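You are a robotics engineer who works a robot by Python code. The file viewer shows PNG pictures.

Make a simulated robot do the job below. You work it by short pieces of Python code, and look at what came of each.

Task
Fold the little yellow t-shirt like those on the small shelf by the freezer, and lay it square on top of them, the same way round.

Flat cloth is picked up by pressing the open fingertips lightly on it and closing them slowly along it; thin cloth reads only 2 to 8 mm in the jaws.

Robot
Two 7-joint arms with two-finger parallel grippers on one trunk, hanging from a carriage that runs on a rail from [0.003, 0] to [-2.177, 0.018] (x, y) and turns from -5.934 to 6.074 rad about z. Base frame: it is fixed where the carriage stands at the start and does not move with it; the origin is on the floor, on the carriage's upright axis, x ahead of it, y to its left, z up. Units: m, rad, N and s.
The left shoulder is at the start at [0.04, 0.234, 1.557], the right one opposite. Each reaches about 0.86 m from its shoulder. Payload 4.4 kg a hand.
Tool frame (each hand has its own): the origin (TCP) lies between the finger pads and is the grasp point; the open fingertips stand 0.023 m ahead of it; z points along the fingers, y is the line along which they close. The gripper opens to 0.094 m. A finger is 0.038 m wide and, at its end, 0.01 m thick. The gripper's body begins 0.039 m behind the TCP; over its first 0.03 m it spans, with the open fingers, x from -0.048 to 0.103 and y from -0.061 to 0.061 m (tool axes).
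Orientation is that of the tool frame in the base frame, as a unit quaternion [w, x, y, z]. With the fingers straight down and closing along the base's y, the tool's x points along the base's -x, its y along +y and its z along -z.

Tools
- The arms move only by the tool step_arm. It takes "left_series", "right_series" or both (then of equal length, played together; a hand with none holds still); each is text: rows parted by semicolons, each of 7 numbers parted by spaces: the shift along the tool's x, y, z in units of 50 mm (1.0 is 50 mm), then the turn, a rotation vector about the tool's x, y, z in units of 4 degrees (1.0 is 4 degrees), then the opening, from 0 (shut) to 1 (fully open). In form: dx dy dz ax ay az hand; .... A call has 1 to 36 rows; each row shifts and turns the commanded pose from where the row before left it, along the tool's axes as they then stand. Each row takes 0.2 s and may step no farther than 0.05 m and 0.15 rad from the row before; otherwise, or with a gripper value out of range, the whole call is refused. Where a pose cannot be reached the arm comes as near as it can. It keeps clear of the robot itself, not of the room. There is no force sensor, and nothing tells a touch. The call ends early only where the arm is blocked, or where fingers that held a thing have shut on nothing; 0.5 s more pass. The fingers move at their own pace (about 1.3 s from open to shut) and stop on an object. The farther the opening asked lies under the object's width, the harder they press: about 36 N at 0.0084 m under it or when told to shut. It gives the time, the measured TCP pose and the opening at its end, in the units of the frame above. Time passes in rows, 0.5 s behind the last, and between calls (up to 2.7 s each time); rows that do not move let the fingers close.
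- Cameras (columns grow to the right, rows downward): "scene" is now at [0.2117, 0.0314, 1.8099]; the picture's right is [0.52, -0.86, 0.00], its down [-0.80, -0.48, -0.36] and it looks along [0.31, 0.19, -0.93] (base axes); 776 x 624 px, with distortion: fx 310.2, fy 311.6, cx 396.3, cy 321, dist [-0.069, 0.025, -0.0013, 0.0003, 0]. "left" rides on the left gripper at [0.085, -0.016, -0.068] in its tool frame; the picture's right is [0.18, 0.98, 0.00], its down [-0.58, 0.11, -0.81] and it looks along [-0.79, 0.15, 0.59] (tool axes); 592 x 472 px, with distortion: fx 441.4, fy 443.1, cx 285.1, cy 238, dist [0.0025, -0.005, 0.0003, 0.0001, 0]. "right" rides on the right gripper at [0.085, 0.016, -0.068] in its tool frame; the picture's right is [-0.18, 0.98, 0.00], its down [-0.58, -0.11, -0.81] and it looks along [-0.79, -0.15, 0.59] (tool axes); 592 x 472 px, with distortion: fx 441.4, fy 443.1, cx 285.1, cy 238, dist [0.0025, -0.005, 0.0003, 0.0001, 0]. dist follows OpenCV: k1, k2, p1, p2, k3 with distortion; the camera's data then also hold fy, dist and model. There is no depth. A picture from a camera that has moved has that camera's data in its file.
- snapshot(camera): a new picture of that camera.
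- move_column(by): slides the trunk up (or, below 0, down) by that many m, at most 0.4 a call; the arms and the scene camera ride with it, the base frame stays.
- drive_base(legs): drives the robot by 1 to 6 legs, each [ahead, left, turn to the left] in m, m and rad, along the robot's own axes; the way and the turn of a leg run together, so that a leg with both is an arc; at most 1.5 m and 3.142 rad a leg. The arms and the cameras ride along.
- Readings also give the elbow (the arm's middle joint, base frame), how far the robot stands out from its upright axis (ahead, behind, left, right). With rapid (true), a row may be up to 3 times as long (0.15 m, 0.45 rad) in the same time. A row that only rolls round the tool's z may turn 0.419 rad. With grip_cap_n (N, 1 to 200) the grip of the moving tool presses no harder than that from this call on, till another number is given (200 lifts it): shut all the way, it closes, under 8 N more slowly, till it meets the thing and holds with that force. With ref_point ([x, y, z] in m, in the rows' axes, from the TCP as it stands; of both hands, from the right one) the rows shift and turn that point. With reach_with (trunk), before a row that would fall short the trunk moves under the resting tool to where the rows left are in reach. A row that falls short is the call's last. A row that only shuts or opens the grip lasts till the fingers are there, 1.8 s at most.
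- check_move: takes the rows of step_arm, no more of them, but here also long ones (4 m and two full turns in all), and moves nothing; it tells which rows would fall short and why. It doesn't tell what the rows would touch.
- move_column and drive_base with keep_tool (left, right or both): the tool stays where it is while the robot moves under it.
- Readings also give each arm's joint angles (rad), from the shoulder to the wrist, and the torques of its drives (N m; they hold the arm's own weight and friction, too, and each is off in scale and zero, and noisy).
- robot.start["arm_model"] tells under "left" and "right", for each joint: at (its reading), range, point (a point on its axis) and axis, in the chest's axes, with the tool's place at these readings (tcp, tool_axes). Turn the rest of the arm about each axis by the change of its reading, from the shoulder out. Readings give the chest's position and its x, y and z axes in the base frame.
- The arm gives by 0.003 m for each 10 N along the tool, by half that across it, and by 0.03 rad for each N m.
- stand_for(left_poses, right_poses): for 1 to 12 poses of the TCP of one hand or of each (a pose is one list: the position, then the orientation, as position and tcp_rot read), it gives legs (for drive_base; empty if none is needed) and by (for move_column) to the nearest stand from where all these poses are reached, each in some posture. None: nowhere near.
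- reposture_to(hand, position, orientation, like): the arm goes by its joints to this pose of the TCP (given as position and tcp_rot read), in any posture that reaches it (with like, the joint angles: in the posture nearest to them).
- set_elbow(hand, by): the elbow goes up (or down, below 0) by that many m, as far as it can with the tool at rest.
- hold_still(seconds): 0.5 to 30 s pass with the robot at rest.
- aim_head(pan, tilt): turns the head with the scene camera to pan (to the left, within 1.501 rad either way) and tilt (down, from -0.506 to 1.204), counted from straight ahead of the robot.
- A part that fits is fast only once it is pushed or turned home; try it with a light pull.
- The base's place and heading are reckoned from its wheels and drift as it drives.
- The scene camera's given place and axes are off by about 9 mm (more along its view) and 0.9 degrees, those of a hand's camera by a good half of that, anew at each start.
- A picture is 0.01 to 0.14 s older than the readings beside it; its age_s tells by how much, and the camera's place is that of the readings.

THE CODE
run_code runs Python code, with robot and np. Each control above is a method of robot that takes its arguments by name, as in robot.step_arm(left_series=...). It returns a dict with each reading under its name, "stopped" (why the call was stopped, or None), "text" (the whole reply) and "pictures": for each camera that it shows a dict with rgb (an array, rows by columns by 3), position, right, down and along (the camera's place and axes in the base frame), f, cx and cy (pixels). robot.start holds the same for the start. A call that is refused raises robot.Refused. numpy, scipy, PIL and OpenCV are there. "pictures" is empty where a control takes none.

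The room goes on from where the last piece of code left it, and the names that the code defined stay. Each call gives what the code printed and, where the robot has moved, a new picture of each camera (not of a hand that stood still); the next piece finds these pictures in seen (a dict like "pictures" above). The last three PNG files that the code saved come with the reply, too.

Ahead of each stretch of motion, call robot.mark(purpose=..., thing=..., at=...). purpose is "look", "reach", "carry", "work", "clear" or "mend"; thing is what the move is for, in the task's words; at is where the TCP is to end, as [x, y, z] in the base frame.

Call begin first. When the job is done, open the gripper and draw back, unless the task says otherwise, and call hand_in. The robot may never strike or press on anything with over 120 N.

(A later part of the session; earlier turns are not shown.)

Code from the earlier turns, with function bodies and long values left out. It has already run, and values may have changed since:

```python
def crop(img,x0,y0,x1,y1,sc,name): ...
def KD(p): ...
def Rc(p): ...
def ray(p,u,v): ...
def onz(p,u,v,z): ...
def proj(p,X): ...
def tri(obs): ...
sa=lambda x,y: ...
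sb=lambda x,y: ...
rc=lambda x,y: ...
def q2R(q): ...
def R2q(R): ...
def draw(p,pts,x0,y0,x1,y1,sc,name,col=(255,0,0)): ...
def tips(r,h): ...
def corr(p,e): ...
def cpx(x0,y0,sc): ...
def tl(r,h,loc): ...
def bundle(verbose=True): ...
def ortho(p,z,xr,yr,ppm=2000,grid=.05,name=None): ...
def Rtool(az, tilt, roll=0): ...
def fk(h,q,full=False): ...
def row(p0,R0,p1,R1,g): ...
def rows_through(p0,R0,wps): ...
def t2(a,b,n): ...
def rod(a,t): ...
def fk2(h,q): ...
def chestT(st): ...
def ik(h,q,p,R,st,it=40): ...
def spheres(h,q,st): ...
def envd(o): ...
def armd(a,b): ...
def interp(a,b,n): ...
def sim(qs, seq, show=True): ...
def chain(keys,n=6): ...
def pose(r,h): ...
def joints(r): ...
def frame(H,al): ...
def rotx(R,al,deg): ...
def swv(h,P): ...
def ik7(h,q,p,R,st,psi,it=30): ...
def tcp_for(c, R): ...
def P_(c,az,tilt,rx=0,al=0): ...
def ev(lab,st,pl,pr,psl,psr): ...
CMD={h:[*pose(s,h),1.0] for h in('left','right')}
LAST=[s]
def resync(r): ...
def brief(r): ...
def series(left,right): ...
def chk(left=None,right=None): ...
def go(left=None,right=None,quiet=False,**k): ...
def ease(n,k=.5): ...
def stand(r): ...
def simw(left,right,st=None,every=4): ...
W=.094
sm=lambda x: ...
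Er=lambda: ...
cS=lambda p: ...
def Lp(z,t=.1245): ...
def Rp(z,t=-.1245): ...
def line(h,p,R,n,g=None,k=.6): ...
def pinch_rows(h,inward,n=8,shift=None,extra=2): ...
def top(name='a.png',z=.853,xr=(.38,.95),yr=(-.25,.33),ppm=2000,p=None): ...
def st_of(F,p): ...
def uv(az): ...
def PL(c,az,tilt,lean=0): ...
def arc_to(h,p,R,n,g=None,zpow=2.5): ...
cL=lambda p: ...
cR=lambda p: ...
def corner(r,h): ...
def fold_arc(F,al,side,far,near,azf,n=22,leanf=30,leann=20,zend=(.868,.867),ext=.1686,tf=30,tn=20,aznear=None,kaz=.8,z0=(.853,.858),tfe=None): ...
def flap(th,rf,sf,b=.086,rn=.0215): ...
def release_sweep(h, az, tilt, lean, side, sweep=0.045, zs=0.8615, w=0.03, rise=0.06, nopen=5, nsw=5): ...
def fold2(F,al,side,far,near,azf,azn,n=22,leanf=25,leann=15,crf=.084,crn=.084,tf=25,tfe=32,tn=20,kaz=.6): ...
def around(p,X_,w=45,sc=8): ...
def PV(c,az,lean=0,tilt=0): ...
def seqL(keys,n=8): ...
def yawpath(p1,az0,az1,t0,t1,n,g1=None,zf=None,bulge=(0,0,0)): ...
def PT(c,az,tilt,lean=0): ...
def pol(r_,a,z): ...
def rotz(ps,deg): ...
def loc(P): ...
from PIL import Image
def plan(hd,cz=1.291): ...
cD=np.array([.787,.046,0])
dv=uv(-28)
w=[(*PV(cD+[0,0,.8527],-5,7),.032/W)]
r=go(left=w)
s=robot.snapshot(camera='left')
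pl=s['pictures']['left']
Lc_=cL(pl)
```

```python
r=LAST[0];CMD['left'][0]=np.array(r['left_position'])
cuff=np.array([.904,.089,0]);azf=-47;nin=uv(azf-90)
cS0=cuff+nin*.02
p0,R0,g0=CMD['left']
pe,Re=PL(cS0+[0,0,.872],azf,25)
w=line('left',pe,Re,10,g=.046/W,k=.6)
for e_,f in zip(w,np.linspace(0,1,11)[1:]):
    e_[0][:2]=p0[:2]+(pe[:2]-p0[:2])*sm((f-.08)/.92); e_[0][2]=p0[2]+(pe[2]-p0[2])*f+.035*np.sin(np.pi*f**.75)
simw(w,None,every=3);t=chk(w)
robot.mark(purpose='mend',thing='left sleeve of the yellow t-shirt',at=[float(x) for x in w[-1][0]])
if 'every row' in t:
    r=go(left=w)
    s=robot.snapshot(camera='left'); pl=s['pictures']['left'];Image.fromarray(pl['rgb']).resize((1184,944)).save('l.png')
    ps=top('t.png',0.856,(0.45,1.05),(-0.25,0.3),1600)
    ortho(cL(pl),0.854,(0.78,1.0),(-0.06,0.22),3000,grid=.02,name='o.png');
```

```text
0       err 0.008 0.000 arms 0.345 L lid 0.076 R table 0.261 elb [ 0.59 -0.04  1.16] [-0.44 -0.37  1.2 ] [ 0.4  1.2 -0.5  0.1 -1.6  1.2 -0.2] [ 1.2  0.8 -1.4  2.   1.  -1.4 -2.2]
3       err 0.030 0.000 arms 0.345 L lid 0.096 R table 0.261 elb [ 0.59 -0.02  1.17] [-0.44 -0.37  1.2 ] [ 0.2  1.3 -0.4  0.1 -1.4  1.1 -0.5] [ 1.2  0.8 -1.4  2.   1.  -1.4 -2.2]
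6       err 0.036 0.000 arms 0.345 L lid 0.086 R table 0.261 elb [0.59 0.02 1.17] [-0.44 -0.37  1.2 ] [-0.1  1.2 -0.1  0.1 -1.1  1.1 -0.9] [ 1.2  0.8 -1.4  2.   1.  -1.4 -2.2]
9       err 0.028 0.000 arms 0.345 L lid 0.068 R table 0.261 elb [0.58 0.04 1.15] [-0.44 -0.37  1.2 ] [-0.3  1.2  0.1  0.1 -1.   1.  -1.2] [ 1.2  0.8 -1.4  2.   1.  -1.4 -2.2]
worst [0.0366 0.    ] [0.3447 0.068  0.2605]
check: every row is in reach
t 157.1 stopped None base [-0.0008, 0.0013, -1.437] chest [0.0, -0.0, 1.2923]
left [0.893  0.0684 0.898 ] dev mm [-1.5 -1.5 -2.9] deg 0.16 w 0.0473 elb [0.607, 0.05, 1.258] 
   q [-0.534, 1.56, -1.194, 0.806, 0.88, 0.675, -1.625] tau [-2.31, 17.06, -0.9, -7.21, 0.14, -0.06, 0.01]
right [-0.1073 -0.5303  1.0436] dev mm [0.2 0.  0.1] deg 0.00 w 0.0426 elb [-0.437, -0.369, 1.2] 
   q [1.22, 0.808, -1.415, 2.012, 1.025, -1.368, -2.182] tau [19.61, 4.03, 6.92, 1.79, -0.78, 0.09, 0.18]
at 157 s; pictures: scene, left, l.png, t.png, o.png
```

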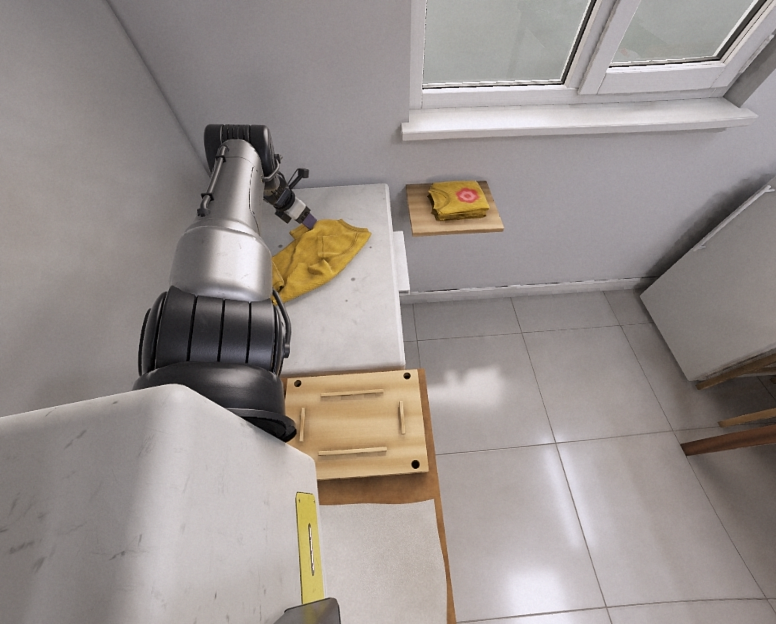

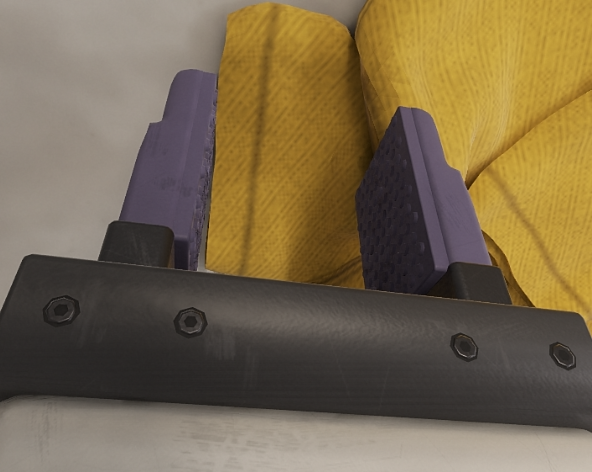

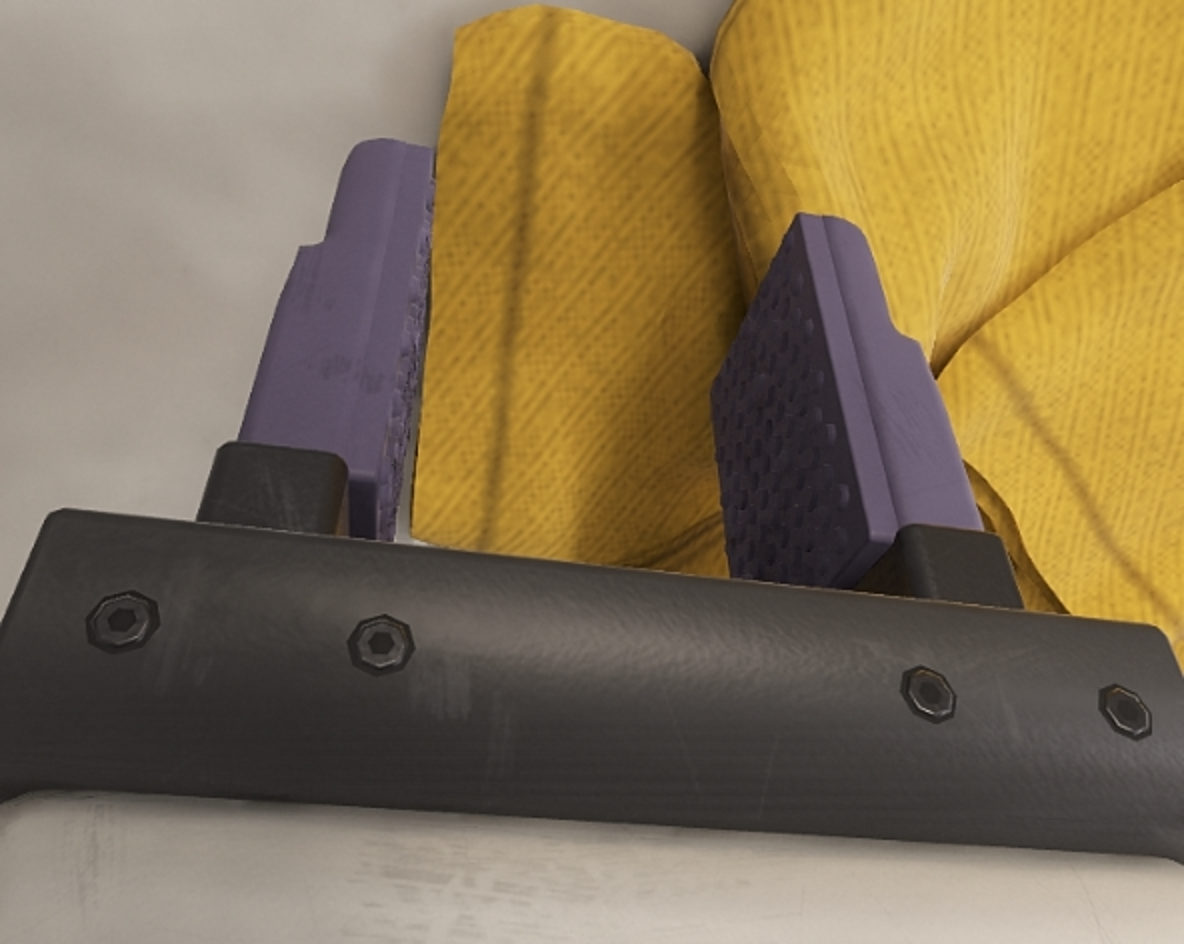

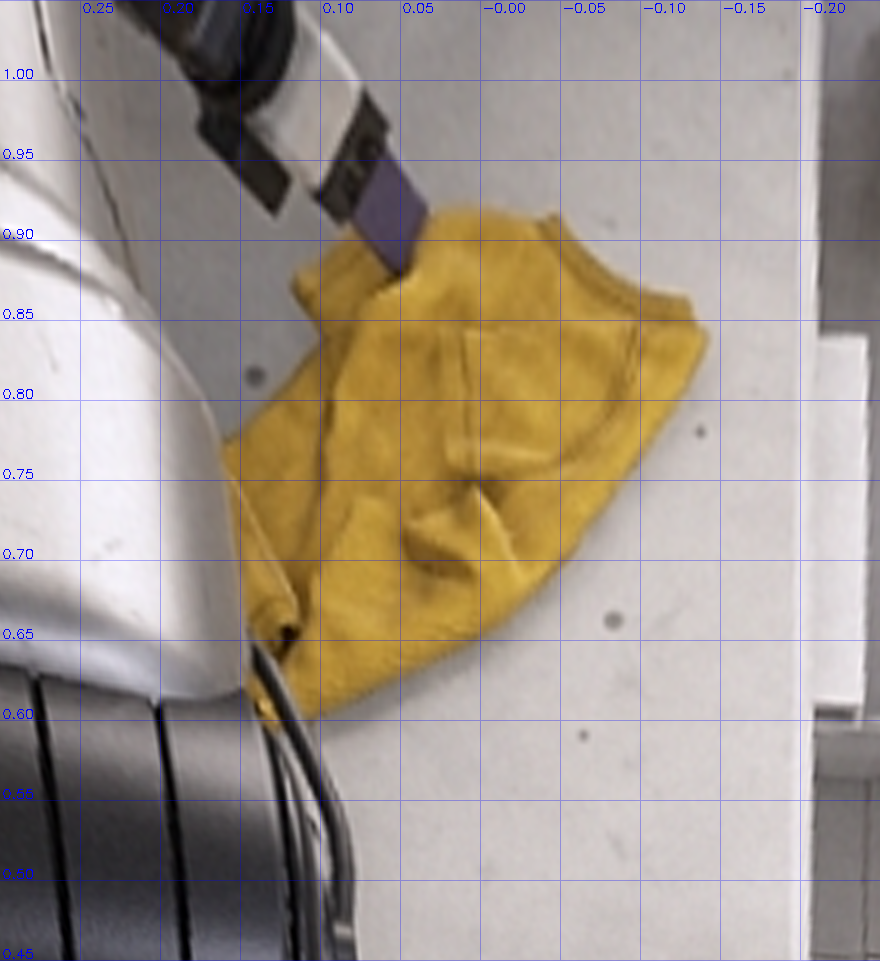

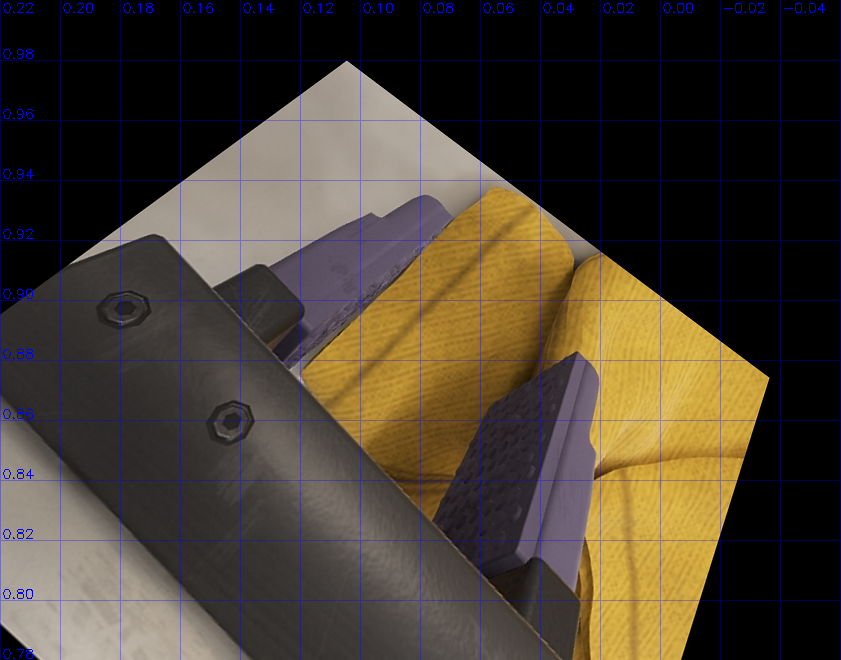

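```python
r=LAST[0];CMD['left'][0]=np.array(r['left_position'])
cuff=np.array([.906,.089,0]);azf=-46;nin=uv(azf-90)
cS0=cuff+nin*.015
r=go(line('left',*PL(cS0+[0,0,.8505],azf,25),4,g=.044/W))
r=go(pinch_rows('left',nin))
print(corner(r,'left'))
s=robot.snapshot(camera='left'); pl=s['pictures']['left'];Image.fromarray(pl['rgb']).resize((1184,944)).save('l.png')
c0=corner(r,'left');c1=np.array([.890,.136,.872])
w=[(*PL(c0+(c1-c0)*f+[0,0,.010*np.sin(np.pi*f)],azf+(-2-azf)*f,25+3*f),0.) for f in ease(10,.6)]
simw(w,None,every=3);t=chk(w)
if 'every row' in t and r['left_gripper_width']>.002:
    robot.mark(purpose='mend',thing='left sleeve of the yellow t-shirt',at=[float(x) for x in w[-1][0]])
    r=go(left=w)
    ps=top('t.png',0.856,(0.45,1.05),(-0.25,0.3),1600)
```

```text
t 158.3 stopped None base [-0.0009, 0.0013, -1.437] chest [0.0003, -0.0, 1.2925]
left [0.9008 0.0731 0.8811] dev mm [ 0.4 -0.1  1.7] deg 0.35 w 0.0442 elb [0.601, 0.062, 1.228] 
   q [-0.471, 1.47, -1.175, 0.665, 0.717, 0.686, -1.511] tau [-1.9, 15.56, -0.36, -7.19, 0.1, -0.18, -0.04]
right [-0.1069 -0.5303  1.0436] dev mm [0.6 0.  0.1] deg 0.00 w 0.0426 elb [-0.437, -0.369, 1.2] 
   q [1.22, 0.808, -1.415, 2.012, 1.025, -1.368, -2.182] tau [19.21, 3.83, 6.61, 1.92, -0.85, 0.13, 0.18]
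t 160.9 stopped None base [-0.0008, 0.0013, -1.437] chest [0.0004, 0.0001, 1.2923]
left [0.8873 0.0595 0.8811] dev mm [ 0.9 -0.1  1.7] deg 0.19 w 0.0034 elb [0.606, 0.052, 1.25] 
   q [-0.501, 1.538, -1.162, 0.819, 0.826, 0.616, -1.604] tau [-0.83, 15.4, -0.13, -6.21, 0.09, 0.2, -0.04]
right [-0.1068 -0.5302  1.0434] dev mm [ 0.7  0.1 -0.1] deg 0.00 w 0.0426 elb [-0.437, -0.369, 1.2] 
   q [1.22, 0.808, -1.415, 2.012, 1.025, -1.368, -2.182] tau [19.83, 4.22, 6.75, 1.71, -0.8, 0.12, 0.21]
[0.8821 0.065  0.8522]
0       err 0.000 0.000 arms 0.345 L lid 0.061 R table 0.260 elb [0.61 0.05 1.25] [-0.44 -0.37  1.2 ] [-0.5  1.5 -1.2  0.8  0.9  0.6 -1.6] [ 1.2  0.8 -1.4  2.   1.  -1.4 -2.2]
3       err 0.000 0.000 arms 0.345 L lid 0.075 R table 0.260 elb [0.61 0.04 1.27] [-0.44 -0.37  1.2 ] [-0.6  1.6 -1.2  0.9  1.1  0.5 -1.5] [ 1.2  0.8 -1.4  2.   1.  -1.4 -2.2]
6       err 0.000 0.000 arms 0.345 L lid 0.080 R table 0.260 elb [0.61 0.04 1.28] [-0.44 -0.37  1.2 ] [-0.6  1.6 -1.3  1.   1.2  0.4 -1.4] [ 1.2  0.8 -1.4  2.   1.  -1.4 -2.2]
9       err 0.000 0.000 arms 0.345 L lid 0.077 R table 0.260 elb [0.61 0.04 1.28] [-0.44 -0.37  1.2 ] [-0.6  1.6 -1.3  1.   1.2  0.4 -1.2] [ 1.2  0.8 -1.4  2.   1.  -1.4 -2.2]
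worst [0.0001 0.    ] [0.3447 0.0612 0.2604]
check: every row is in reach
t 163.3 stopped None base [-0.0009, 0.0013, -1.437] chest [-0.0001, -0.0001, 1.2923]
left [0.896  0.1357 0.9009] dev mm [ 0.  -0.1 -0.3] deg 0.28 w 0.0034 elb [0.609, 0.043, 1.275] 
   q [-0.602, 1.613, -1.255, 0.962, 1.183, 0.349, -1.159] tau [-2.98, 16.16, -3.53, -6.77, 0.23, -0.24, -0.05]
right [-0.1074 -0.5304  1.0436] dev mm [ 0.1 -0.1  0.1] deg 0.00 w 0.0426 elb [-0.437, -0.369, 1.2] 
   q [1.22, 0.808, -1.415, 2.012, 1.025, -1.368, -2.182] tau [19.5, 4.09, 7.34, 1.7, -0.77, 0.1, 0.2]
at 163 s; pictures: scene, left, l.png, t.png
```

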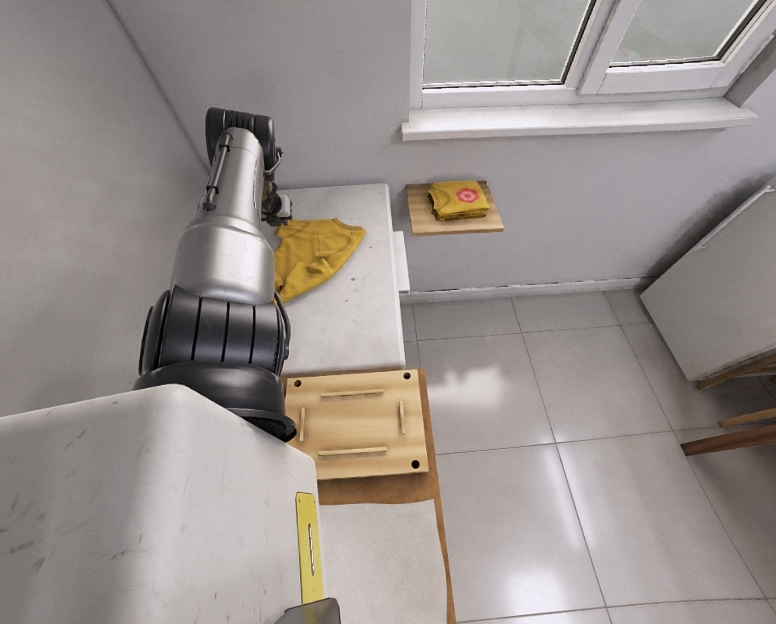

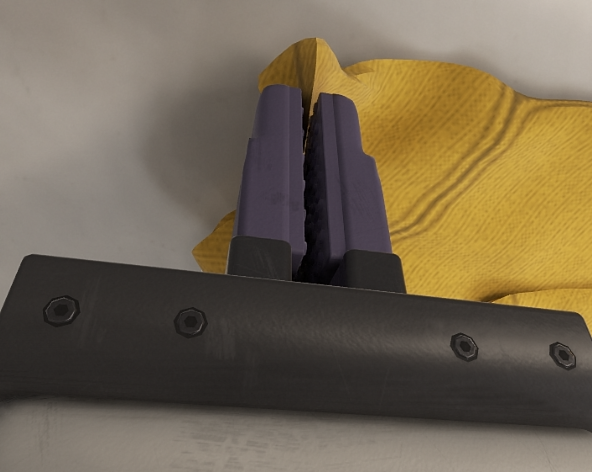

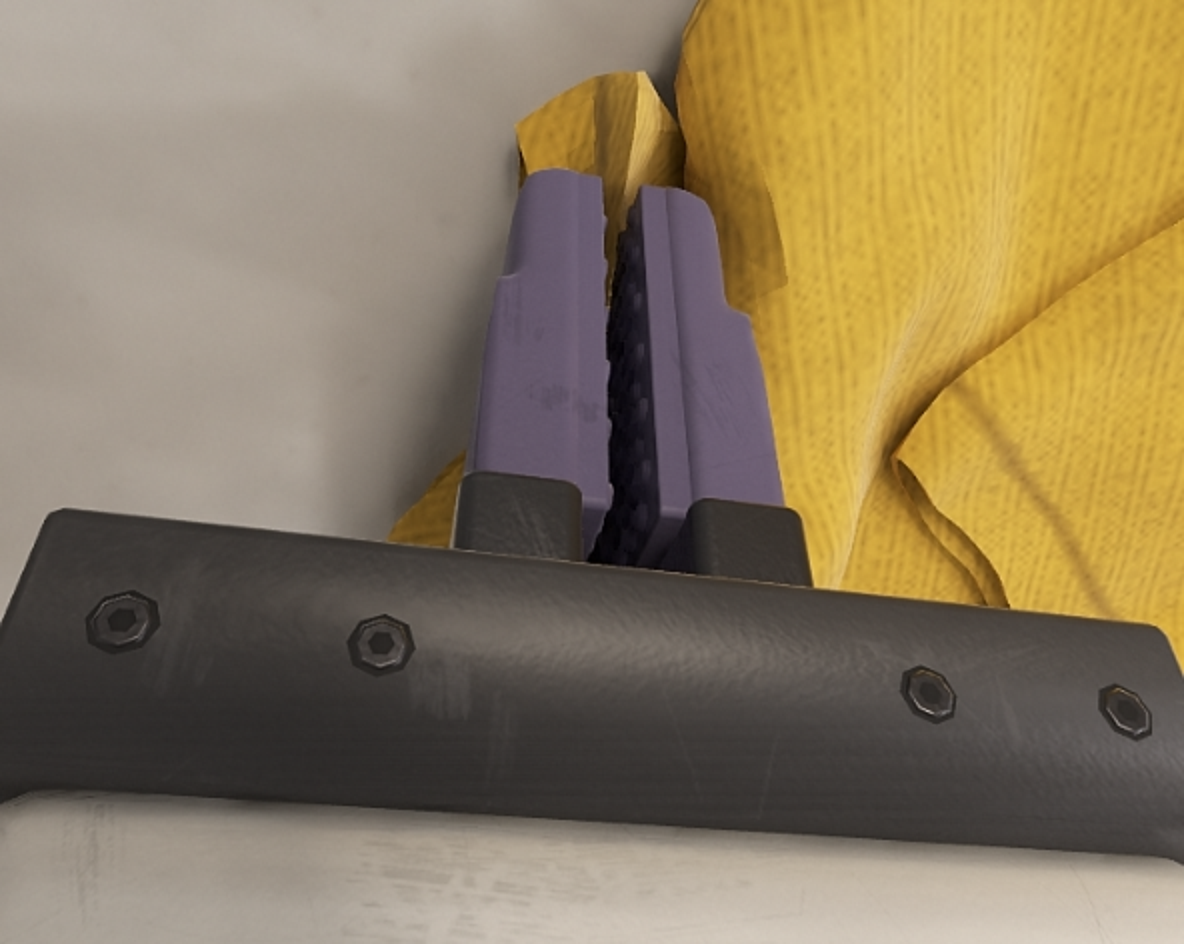

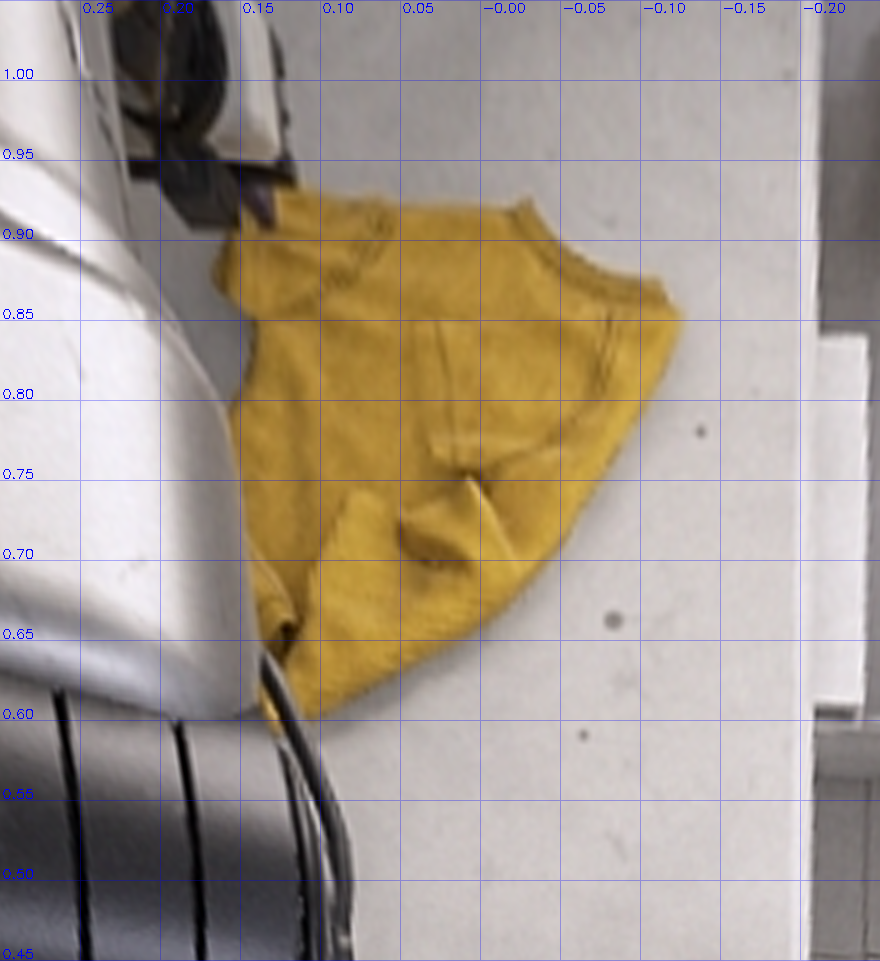

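```python
sv=[CMD['left'][0].copy(),CMD['left'][1].copy(),CMD['left'][2]]
w=[(*PL([.890,.135,.862],-2,26),0.)]
CMD['left']=list(w[-1])
w+=release_sweep('left',-2,26,0,-1,sweep=.028,zs=.858,nopen=4,nsw=3)[:-1]
CMD['left']=list(w[-1])
cR0=np.array([.722,.070,0])
p0=CMD['left'][0].copy()
w3=line('left',*PL(cR0+[0,0,.905],-23,25),9,g=.04/W)
for e_,f in zip(w3,np.linspace(0,1,10)[1:]): e_[0][2]+=.035*np.sin(np.pi*f**.8)
w+=w3
CMD['left']=sv
simw(w,None,every=4);t=chk(w)
if 'every row' in t:
    robot.mark(purpose='mend',thing='right hem corner of the yellow t-shirt',at=[float(x) for x in w[-1][0]])
    r=go(left=w)
    s=robot.snapshot(camera='left'); pl=s['pictures']['left'];Image.fromarray(pl['rgb']).resize((1184,944)).save('l.png')
    ps=top('t.png',0.856,(0.45,1.05),(-0.25,0.3),1600)
    ortho(cL(pl),0.856,(0.58,0.84),(-0.08,0.22),3000,grid=.02,name='o.png');
```

```text
0       err 0.000 0.000 arms 0.345 L lid 0.068 R table 0.260 elb [0.61 0.05 1.26] [-0.44 -0.37  1.2 ] [-0.6  1.6 -1.2  0.9  1.   0.4 -1. ] [ 1.2  0.8 -1.4  2.   1.  -1.4 -2.2]
4       err 0.000 0.000 arms 0.345 L lid 0.064 R table 0.260 elb [0.61 0.06 1.25] [-0.44 -0.37  1.2 ] [-0.6  1.5 -1.2  0.9  1.   0.4 -1. ] [ 1.2  0.8 -1.4  2.   1.  -1.4 -2.2]
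8       err 0.000 0.000 arms 0.345 L lid 0.076 R table 0.260 elb [0.6  0.06 1.25] [-0.44 -0.37  1.2 ] [-0.7  1.5 -1.3  0.8  1.1  0.5 -1. ] [ 1.2  0.8 -1.4  2.   1.  -1.4 -2.2]
12      err 0.000 0.000 arms 0.345 L lid 0.136 R table 0.260 elb [ 0.61 -0.    1.33] [-0.44 -0.37  1.2 ] [-0.8  1.8 -1.4  1.3  1.6  0.6 -1.6] [ 1.2  0.8 -1.4  2.   1.  -1.4 -2.2]
16      err 0.000 0.000 arms 0.345 L lid 0.128 R table 0.260 elb [ 0.6  -0.04  1.38] [-0.44 -0.37  1.2 ] [-0.7  2.  -1.3  1.7  2.   0.7 -2.2] [ 1.2  0.8 -1.4  2.   1.  -1.4 -2.2]
18      err 0.000 0.000 arms 0.345 L lid 0.111 R table 0.260 elb [ 0.6  -0.04  1.37] [-0.44 -0.37  1.2 ] [-0.7  2.  -1.3  1.8  2.1  0.7 -2.4] [ 1.2  0.8 -1.4  2.   1.  -1.4 -2.2]
worst [0.0002 0.    ] [0.3447 0.0639 0.2604]
check: every row is in reach
t 168.4 stopped None base [-0.0009, 0.0013, -1.437] chest [-0.0001, -0.0, 1.2924]
left [0.7284 0.0671 0.9346] dev mm [-0.5  0.   0.7] deg 0.15 w 0.0417 elb [0.603, -0.034, 1.376] 
   q [-0.663, 1.955, -1.295, 1.792, 2.101, 0.642, -2.412] tau [2.35, 12.25, -5.14, -2.48, 0.08, 0.37, -0.01]
right [-0.1073 -0.5303  1.0436] dev mm [0.2 0.  0.1] deg 0.00 w 0.0426 elb [-0.437, -0.369, 1.2] 
   q [1.22, 0.808, -1.415, 2.012, 1.025, -1.368, -2.182] tau [19.41, 4.78, 6.78, 1.75, -0.69, 0.18, 0.19]
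at 168 s; pictures: scene, left, l.png, t.png, o.png
```

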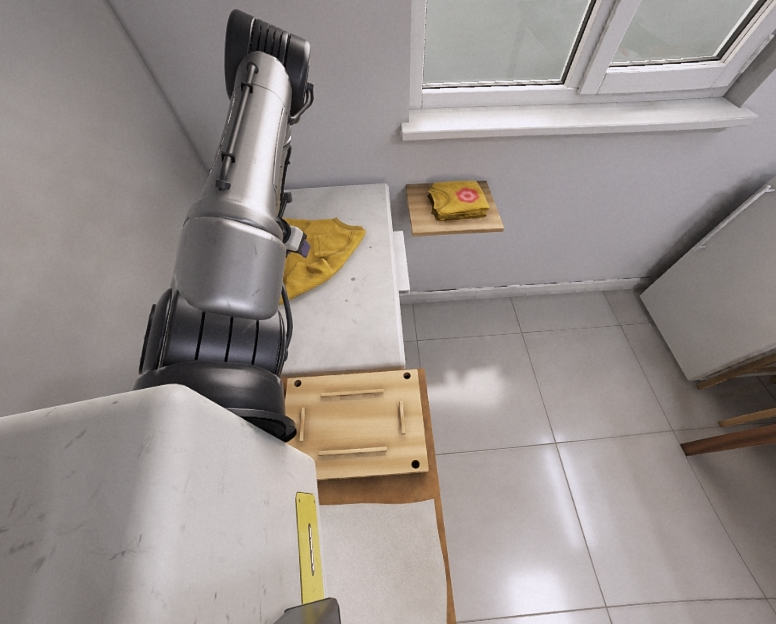

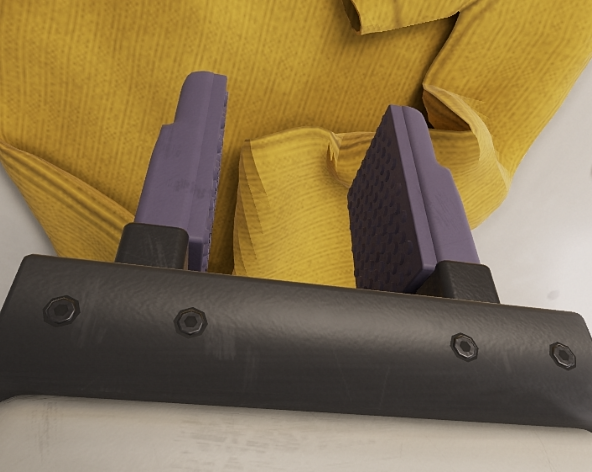

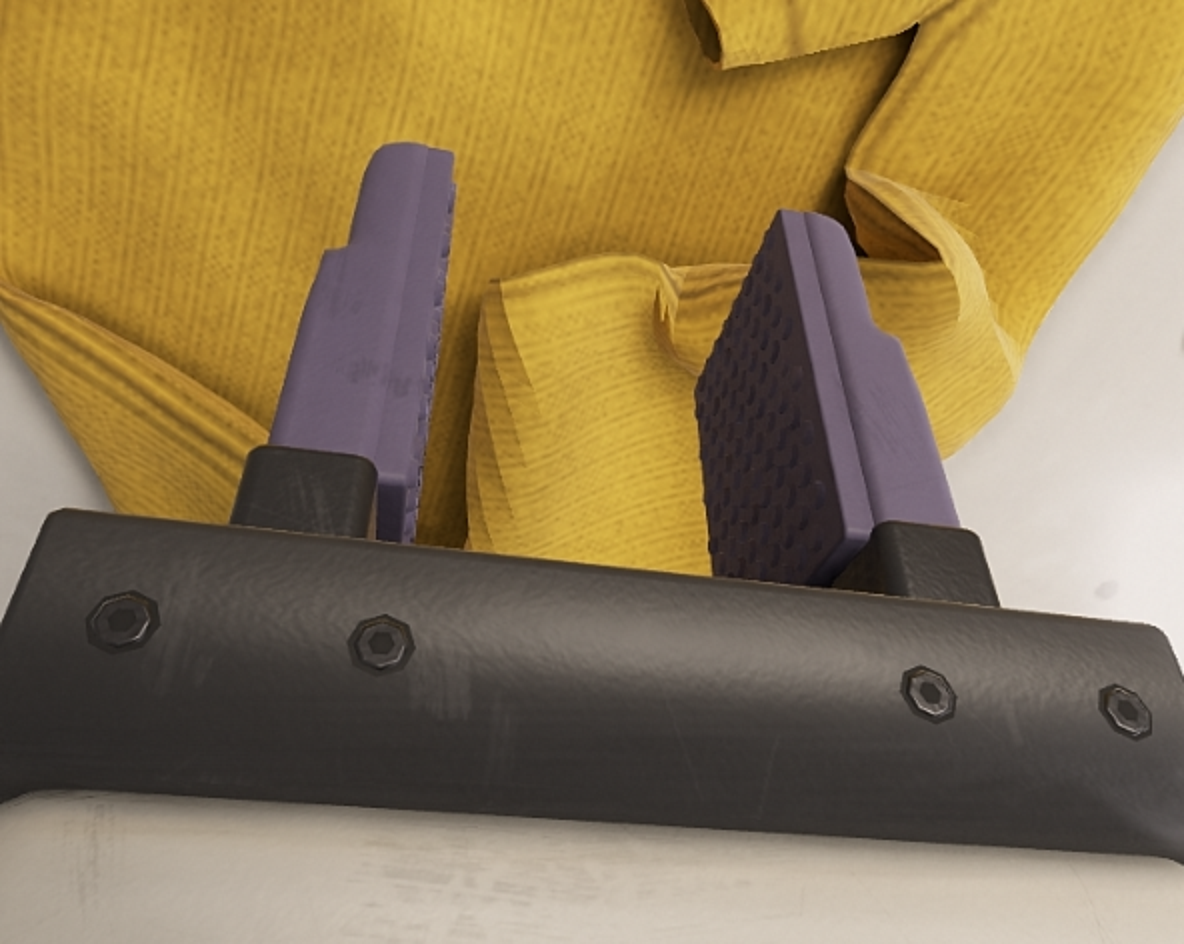

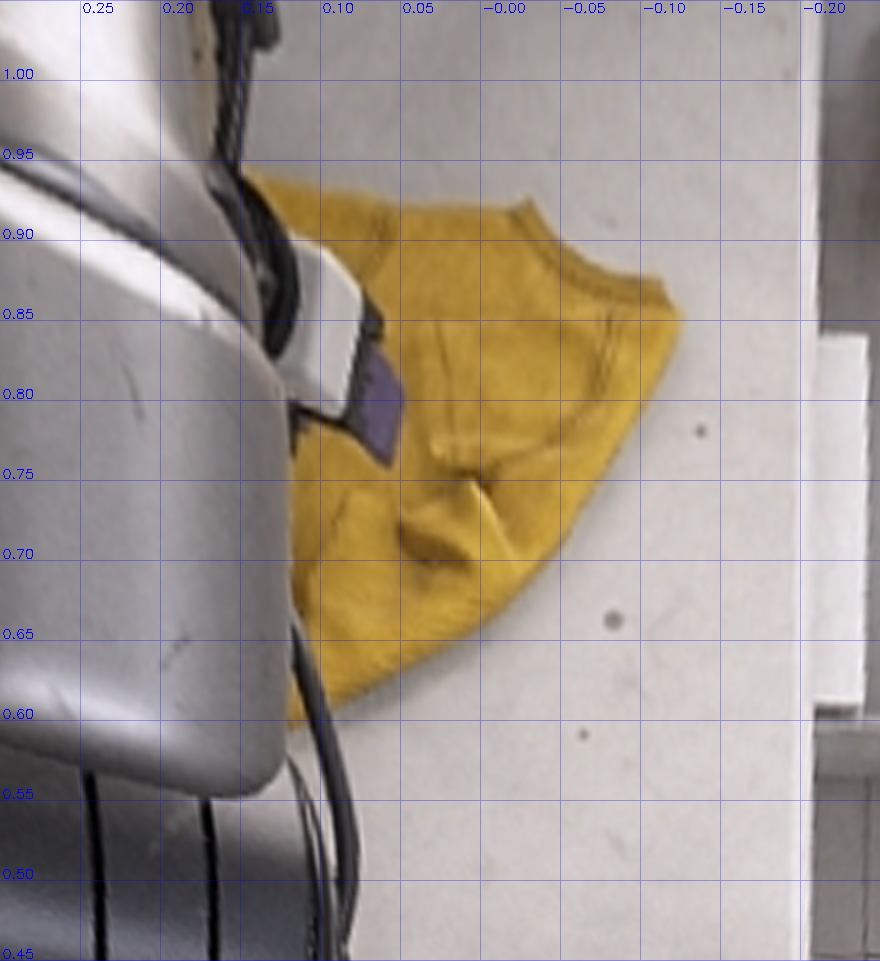

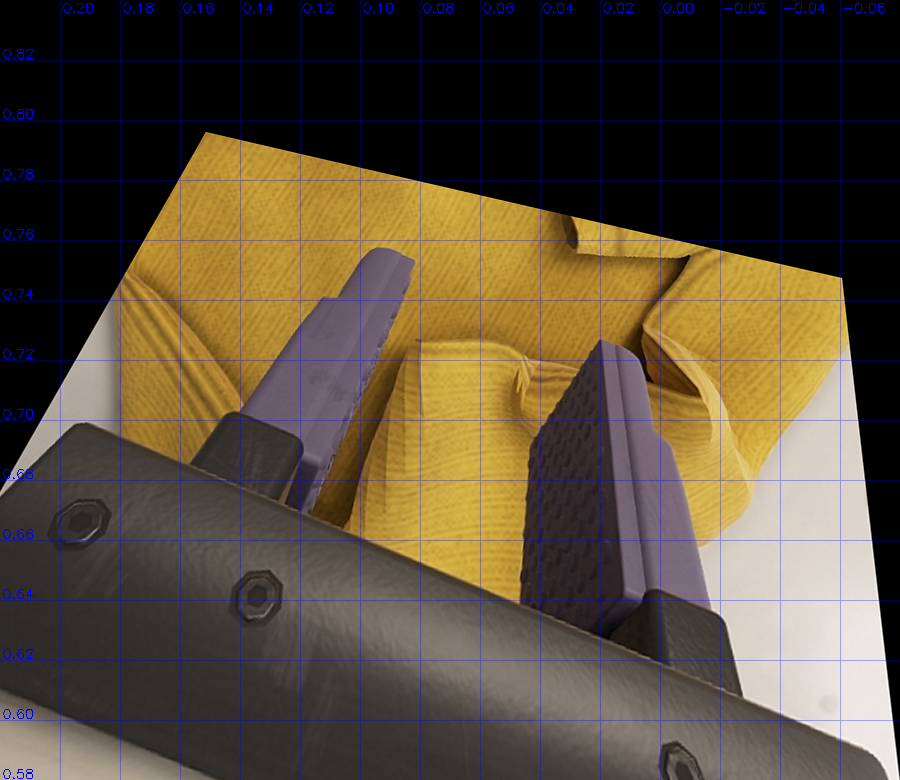

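```python
F5=frame((.562,.128),-30)
edge=np.array([.708,.088,0]);nin=uv(-109)
cR0=edge+nin*.012+uv(-19)*-.008
r=go(line('left',*PL(cR0+[0,0,.8552],-19,8),5,g=.044/W))
s=robot.snapshot(camera='left'); pl=s['pictures']['left'];Image.fromarray(pl['rgb']).resize((1184,944)).save('l0.png')
r=go(pinch_rows('left',nin))
s=robot.snapshot(camera='left'); pl=s['pictures']['left'];Image.fromarray(pl['rgb']).resize((1184,944)).save('l.png')
print(st_of(F5,tl(r,'left',[0,0,.023])))
```

```text
t 170.1 stopped None base [-0.0009, 0.0013, -1.437] chest [0.0002, -0.0001, 1.2924]
left [0.7016 0.077  0.8807] dev mm [-0.2 -0.5  1.5] deg 0.37 w 0.042 elb [0.61, -0.011, 1.346] 
   q [-0.646, 1.85, -1.208, 1.669, 1.566, 0.34, -1.885] tau [0.11, 12.19, -3.82, -1.65, -0.01, -0.08, 0.01]
right [-0.1071 -0.5305  1.0435] dev mm [ 0.4 -0.2  0. ] deg 0.00 w 0.0426 elb [-0.437, -0.369, 1.2] 
   q [1.22, 0.808, -1.415, 2.012, 1.025, -1.368, -2.182] tau [19.35, 3.83, 7.11, 1.92, -0.74, 0.1, 0.2]
t 172.3 stopped None base [-0.0008, 0.0013, -1.437] chest [0.0003, 0.0002, 1.2924]
left [0.6958 0.06   0.8809] dev mm [0.4 1.  1.7] deg 0.15 w 0.0064 elb [0.609, -0.013, 1.351] 
   q [-0.62, 1.864, -1.187, 1.705, 1.656, 0.298, -1.979] tau [2.44, 12.12, -2.22, -1.57, -0.01, 0.23, -0.01]
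right [-0.1068 -0.5301  1.0434] dev mm [ 0.7  0.2 -0.1] deg 0.00 w 0.0426 elb [-0.437, -0.369, 1.2] 
   q [1.22, 0.808, -1.415, 2.012, 1.025, -1.368, -2.182] tau [19.77, 4.03, 7.08, 1.76, -0.76, 0.12, 0.23]
(np.float64(0.1530748592573428), np.float64(0.008618136830353623))
at 172 s; pictures: scene, left, l0.png, l.png
```

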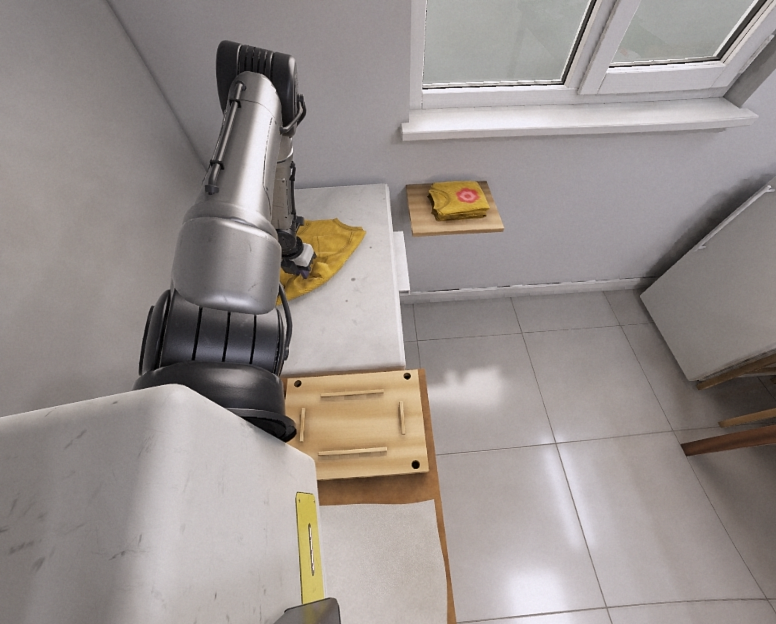

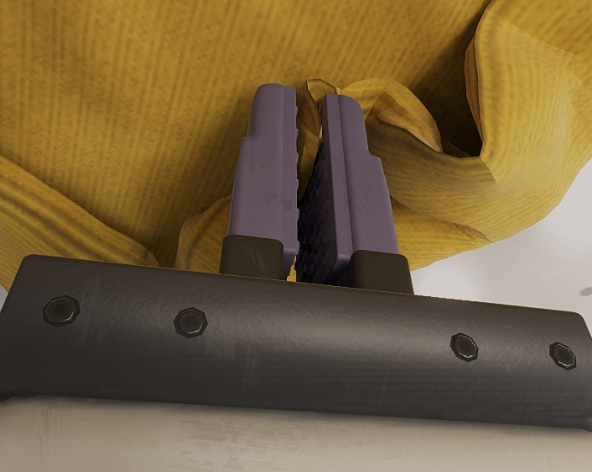

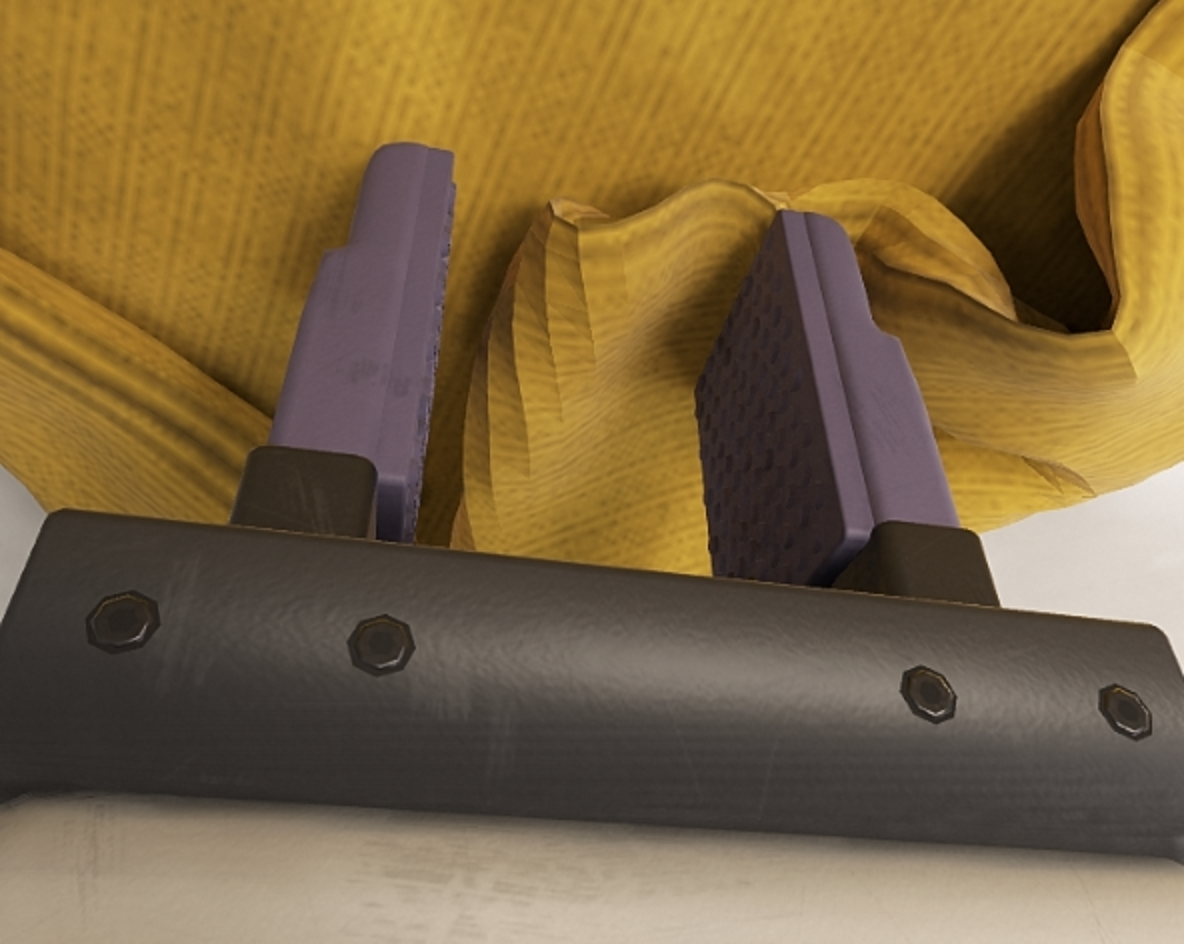

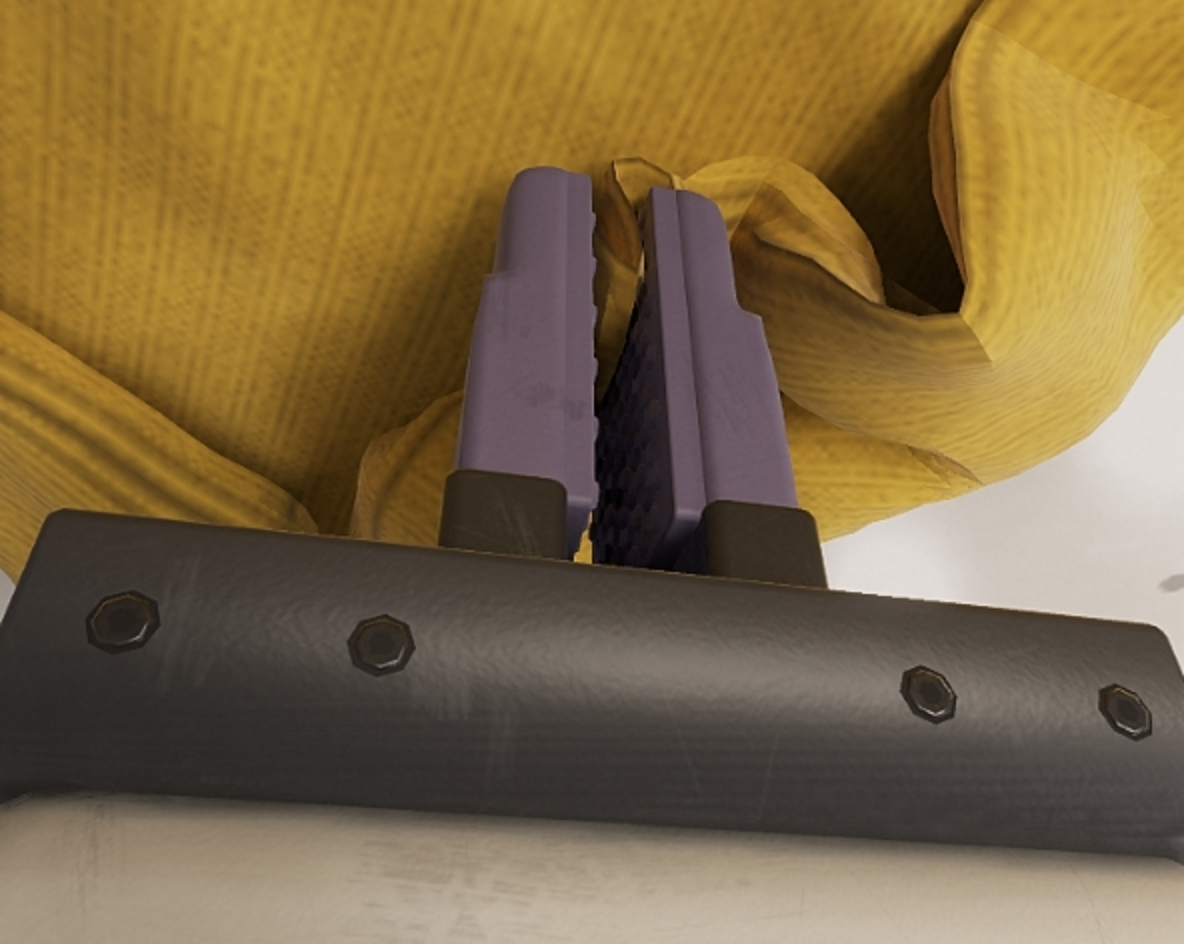

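```python
from scipy.interpolate import PchipInterpolator as PC
def spl(F,keys,n,g=0.,k=.5):
    K=np.array(keys,float);d=np.r_[0,np.cumsum(np.linalg.norm(np.diff(K[:,:3],axis=0),axis=1)+.0006*np.abs(np.diff(K[:,3])))];S_=PC(d/d[-1],K)
    return [(*PL(F(*v[:3]),*v[3:6]),g) for v in S_(ease(n,k))]
def look(xr=(.45,.85),yr=(-.1,.3),z=.855):
    global pl,ps
    pl=robot.snapshot(camera='left')['pictures']['left'];Image.fromarray(pl['rgb']).resize((1184,944)).save('l.png')
    ps=top('t.png',0.856,(0.45,1.05),(-0.25,0.3),1600)
    ortho(cL(pl),z,xr,yr,2400,grid=.02,name='o.png')
keys=[(.145,.007,.855,-19,8,0),(.135,-.005,.90,-8,8,0),(.105,-.03,.935,15,8,0),(.075,-.07,.928,38,8,0),(.060,-.097,.90,50,8,0)]
w=spl(F5,keys,13)
simw(w,None,every=4);t=chk(w)
if 'every row' in t:
    robot.mark(purpose='mend',thing='right hem corner of the yellow t-shirt',at=[float(x) for x in w[-1][0]])
    r=go(left=w);look()
```

```text
0       err 0.000 0.000 arms 0.345 L lid 0.072 R table 0.261 elb [ 0.61 -0.02  1.36] [-0.44 -0.37  1.2 ] [-0.6  1.9 -1.2  1.7  1.7  0.3 -1.9] [ 1.2  0.8 -1.4  2.   1.  -1.4 -2.2]
4       err 0.000 0.000 arms 0.345 L lid 0.126 R table 0.261 elb [ 0.59 -0.05  1.41] [-0.44 -0.37  1.2 ] [-0.6  2.1 -1.3  1.9  1.8  0.3 -1.8] [ 1.2  0.8 -1.4  2.   1.  -1.4 -2.2]
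8       err 0.000 0.000 arms 0.345 L lid 0.137 R table 0.261 elb [ 0.58 -0.08  1.42] [-0.44 -0.37  1.2 ] [-0.7  2.1 -1.2  2.1  2.3  0.3 -1.6] [ 1.2  0.8 -1.4  2.   1.  -1.4 -2.2]
12      err 0.000 0.000 arms 0.345 L lid 0.106 R table 0.261 elb [ 0.59 -0.1   1.39] [-0.44 -0.37  1.2 ] [-0.8  2.1 -1.   2.2  2.6  0.4 -1.6] [ 1.2  0.8 -1.4  2.   1.  -1.4 -2.2]
worst [0.0002 0.    ] [0.3447 0.0715 0.2605]
check: every row is in reach
t 175.4 stopped None base [-0.0009, 0.0013, -1.437] chest [-0.0001, -0.0001, 1.2924]
left [0.5679 0.0179 0.9242] dev mm [-1.1 -0.3  0.2] deg 0.08 w 0.0039 elb [0.586, -0.108, 1.391] 
   q [-0.874, 2.128, -0.953, 2.19, 2.592, 0.374, -1.541] tau [7.15, 7.87, -4.55, 1.63, 0.04, -0.17, 0.07]
right [-0.1073 -0.5305  1.0437] dev mm [ 0.2 -0.2  0.2] deg 0.00 w 0.0426 elb [-0.437, -0.369, 1.2] 
   q [1.22, 0.808, -1.415, 2.012, 1.025, -1.368, -2.182] tau [19.31, 4.64, 7.0, 1.54, -0.7, 0.16, 0.21]
at 176 s; pictures: scene, left, l.png, t.png, o.png
```

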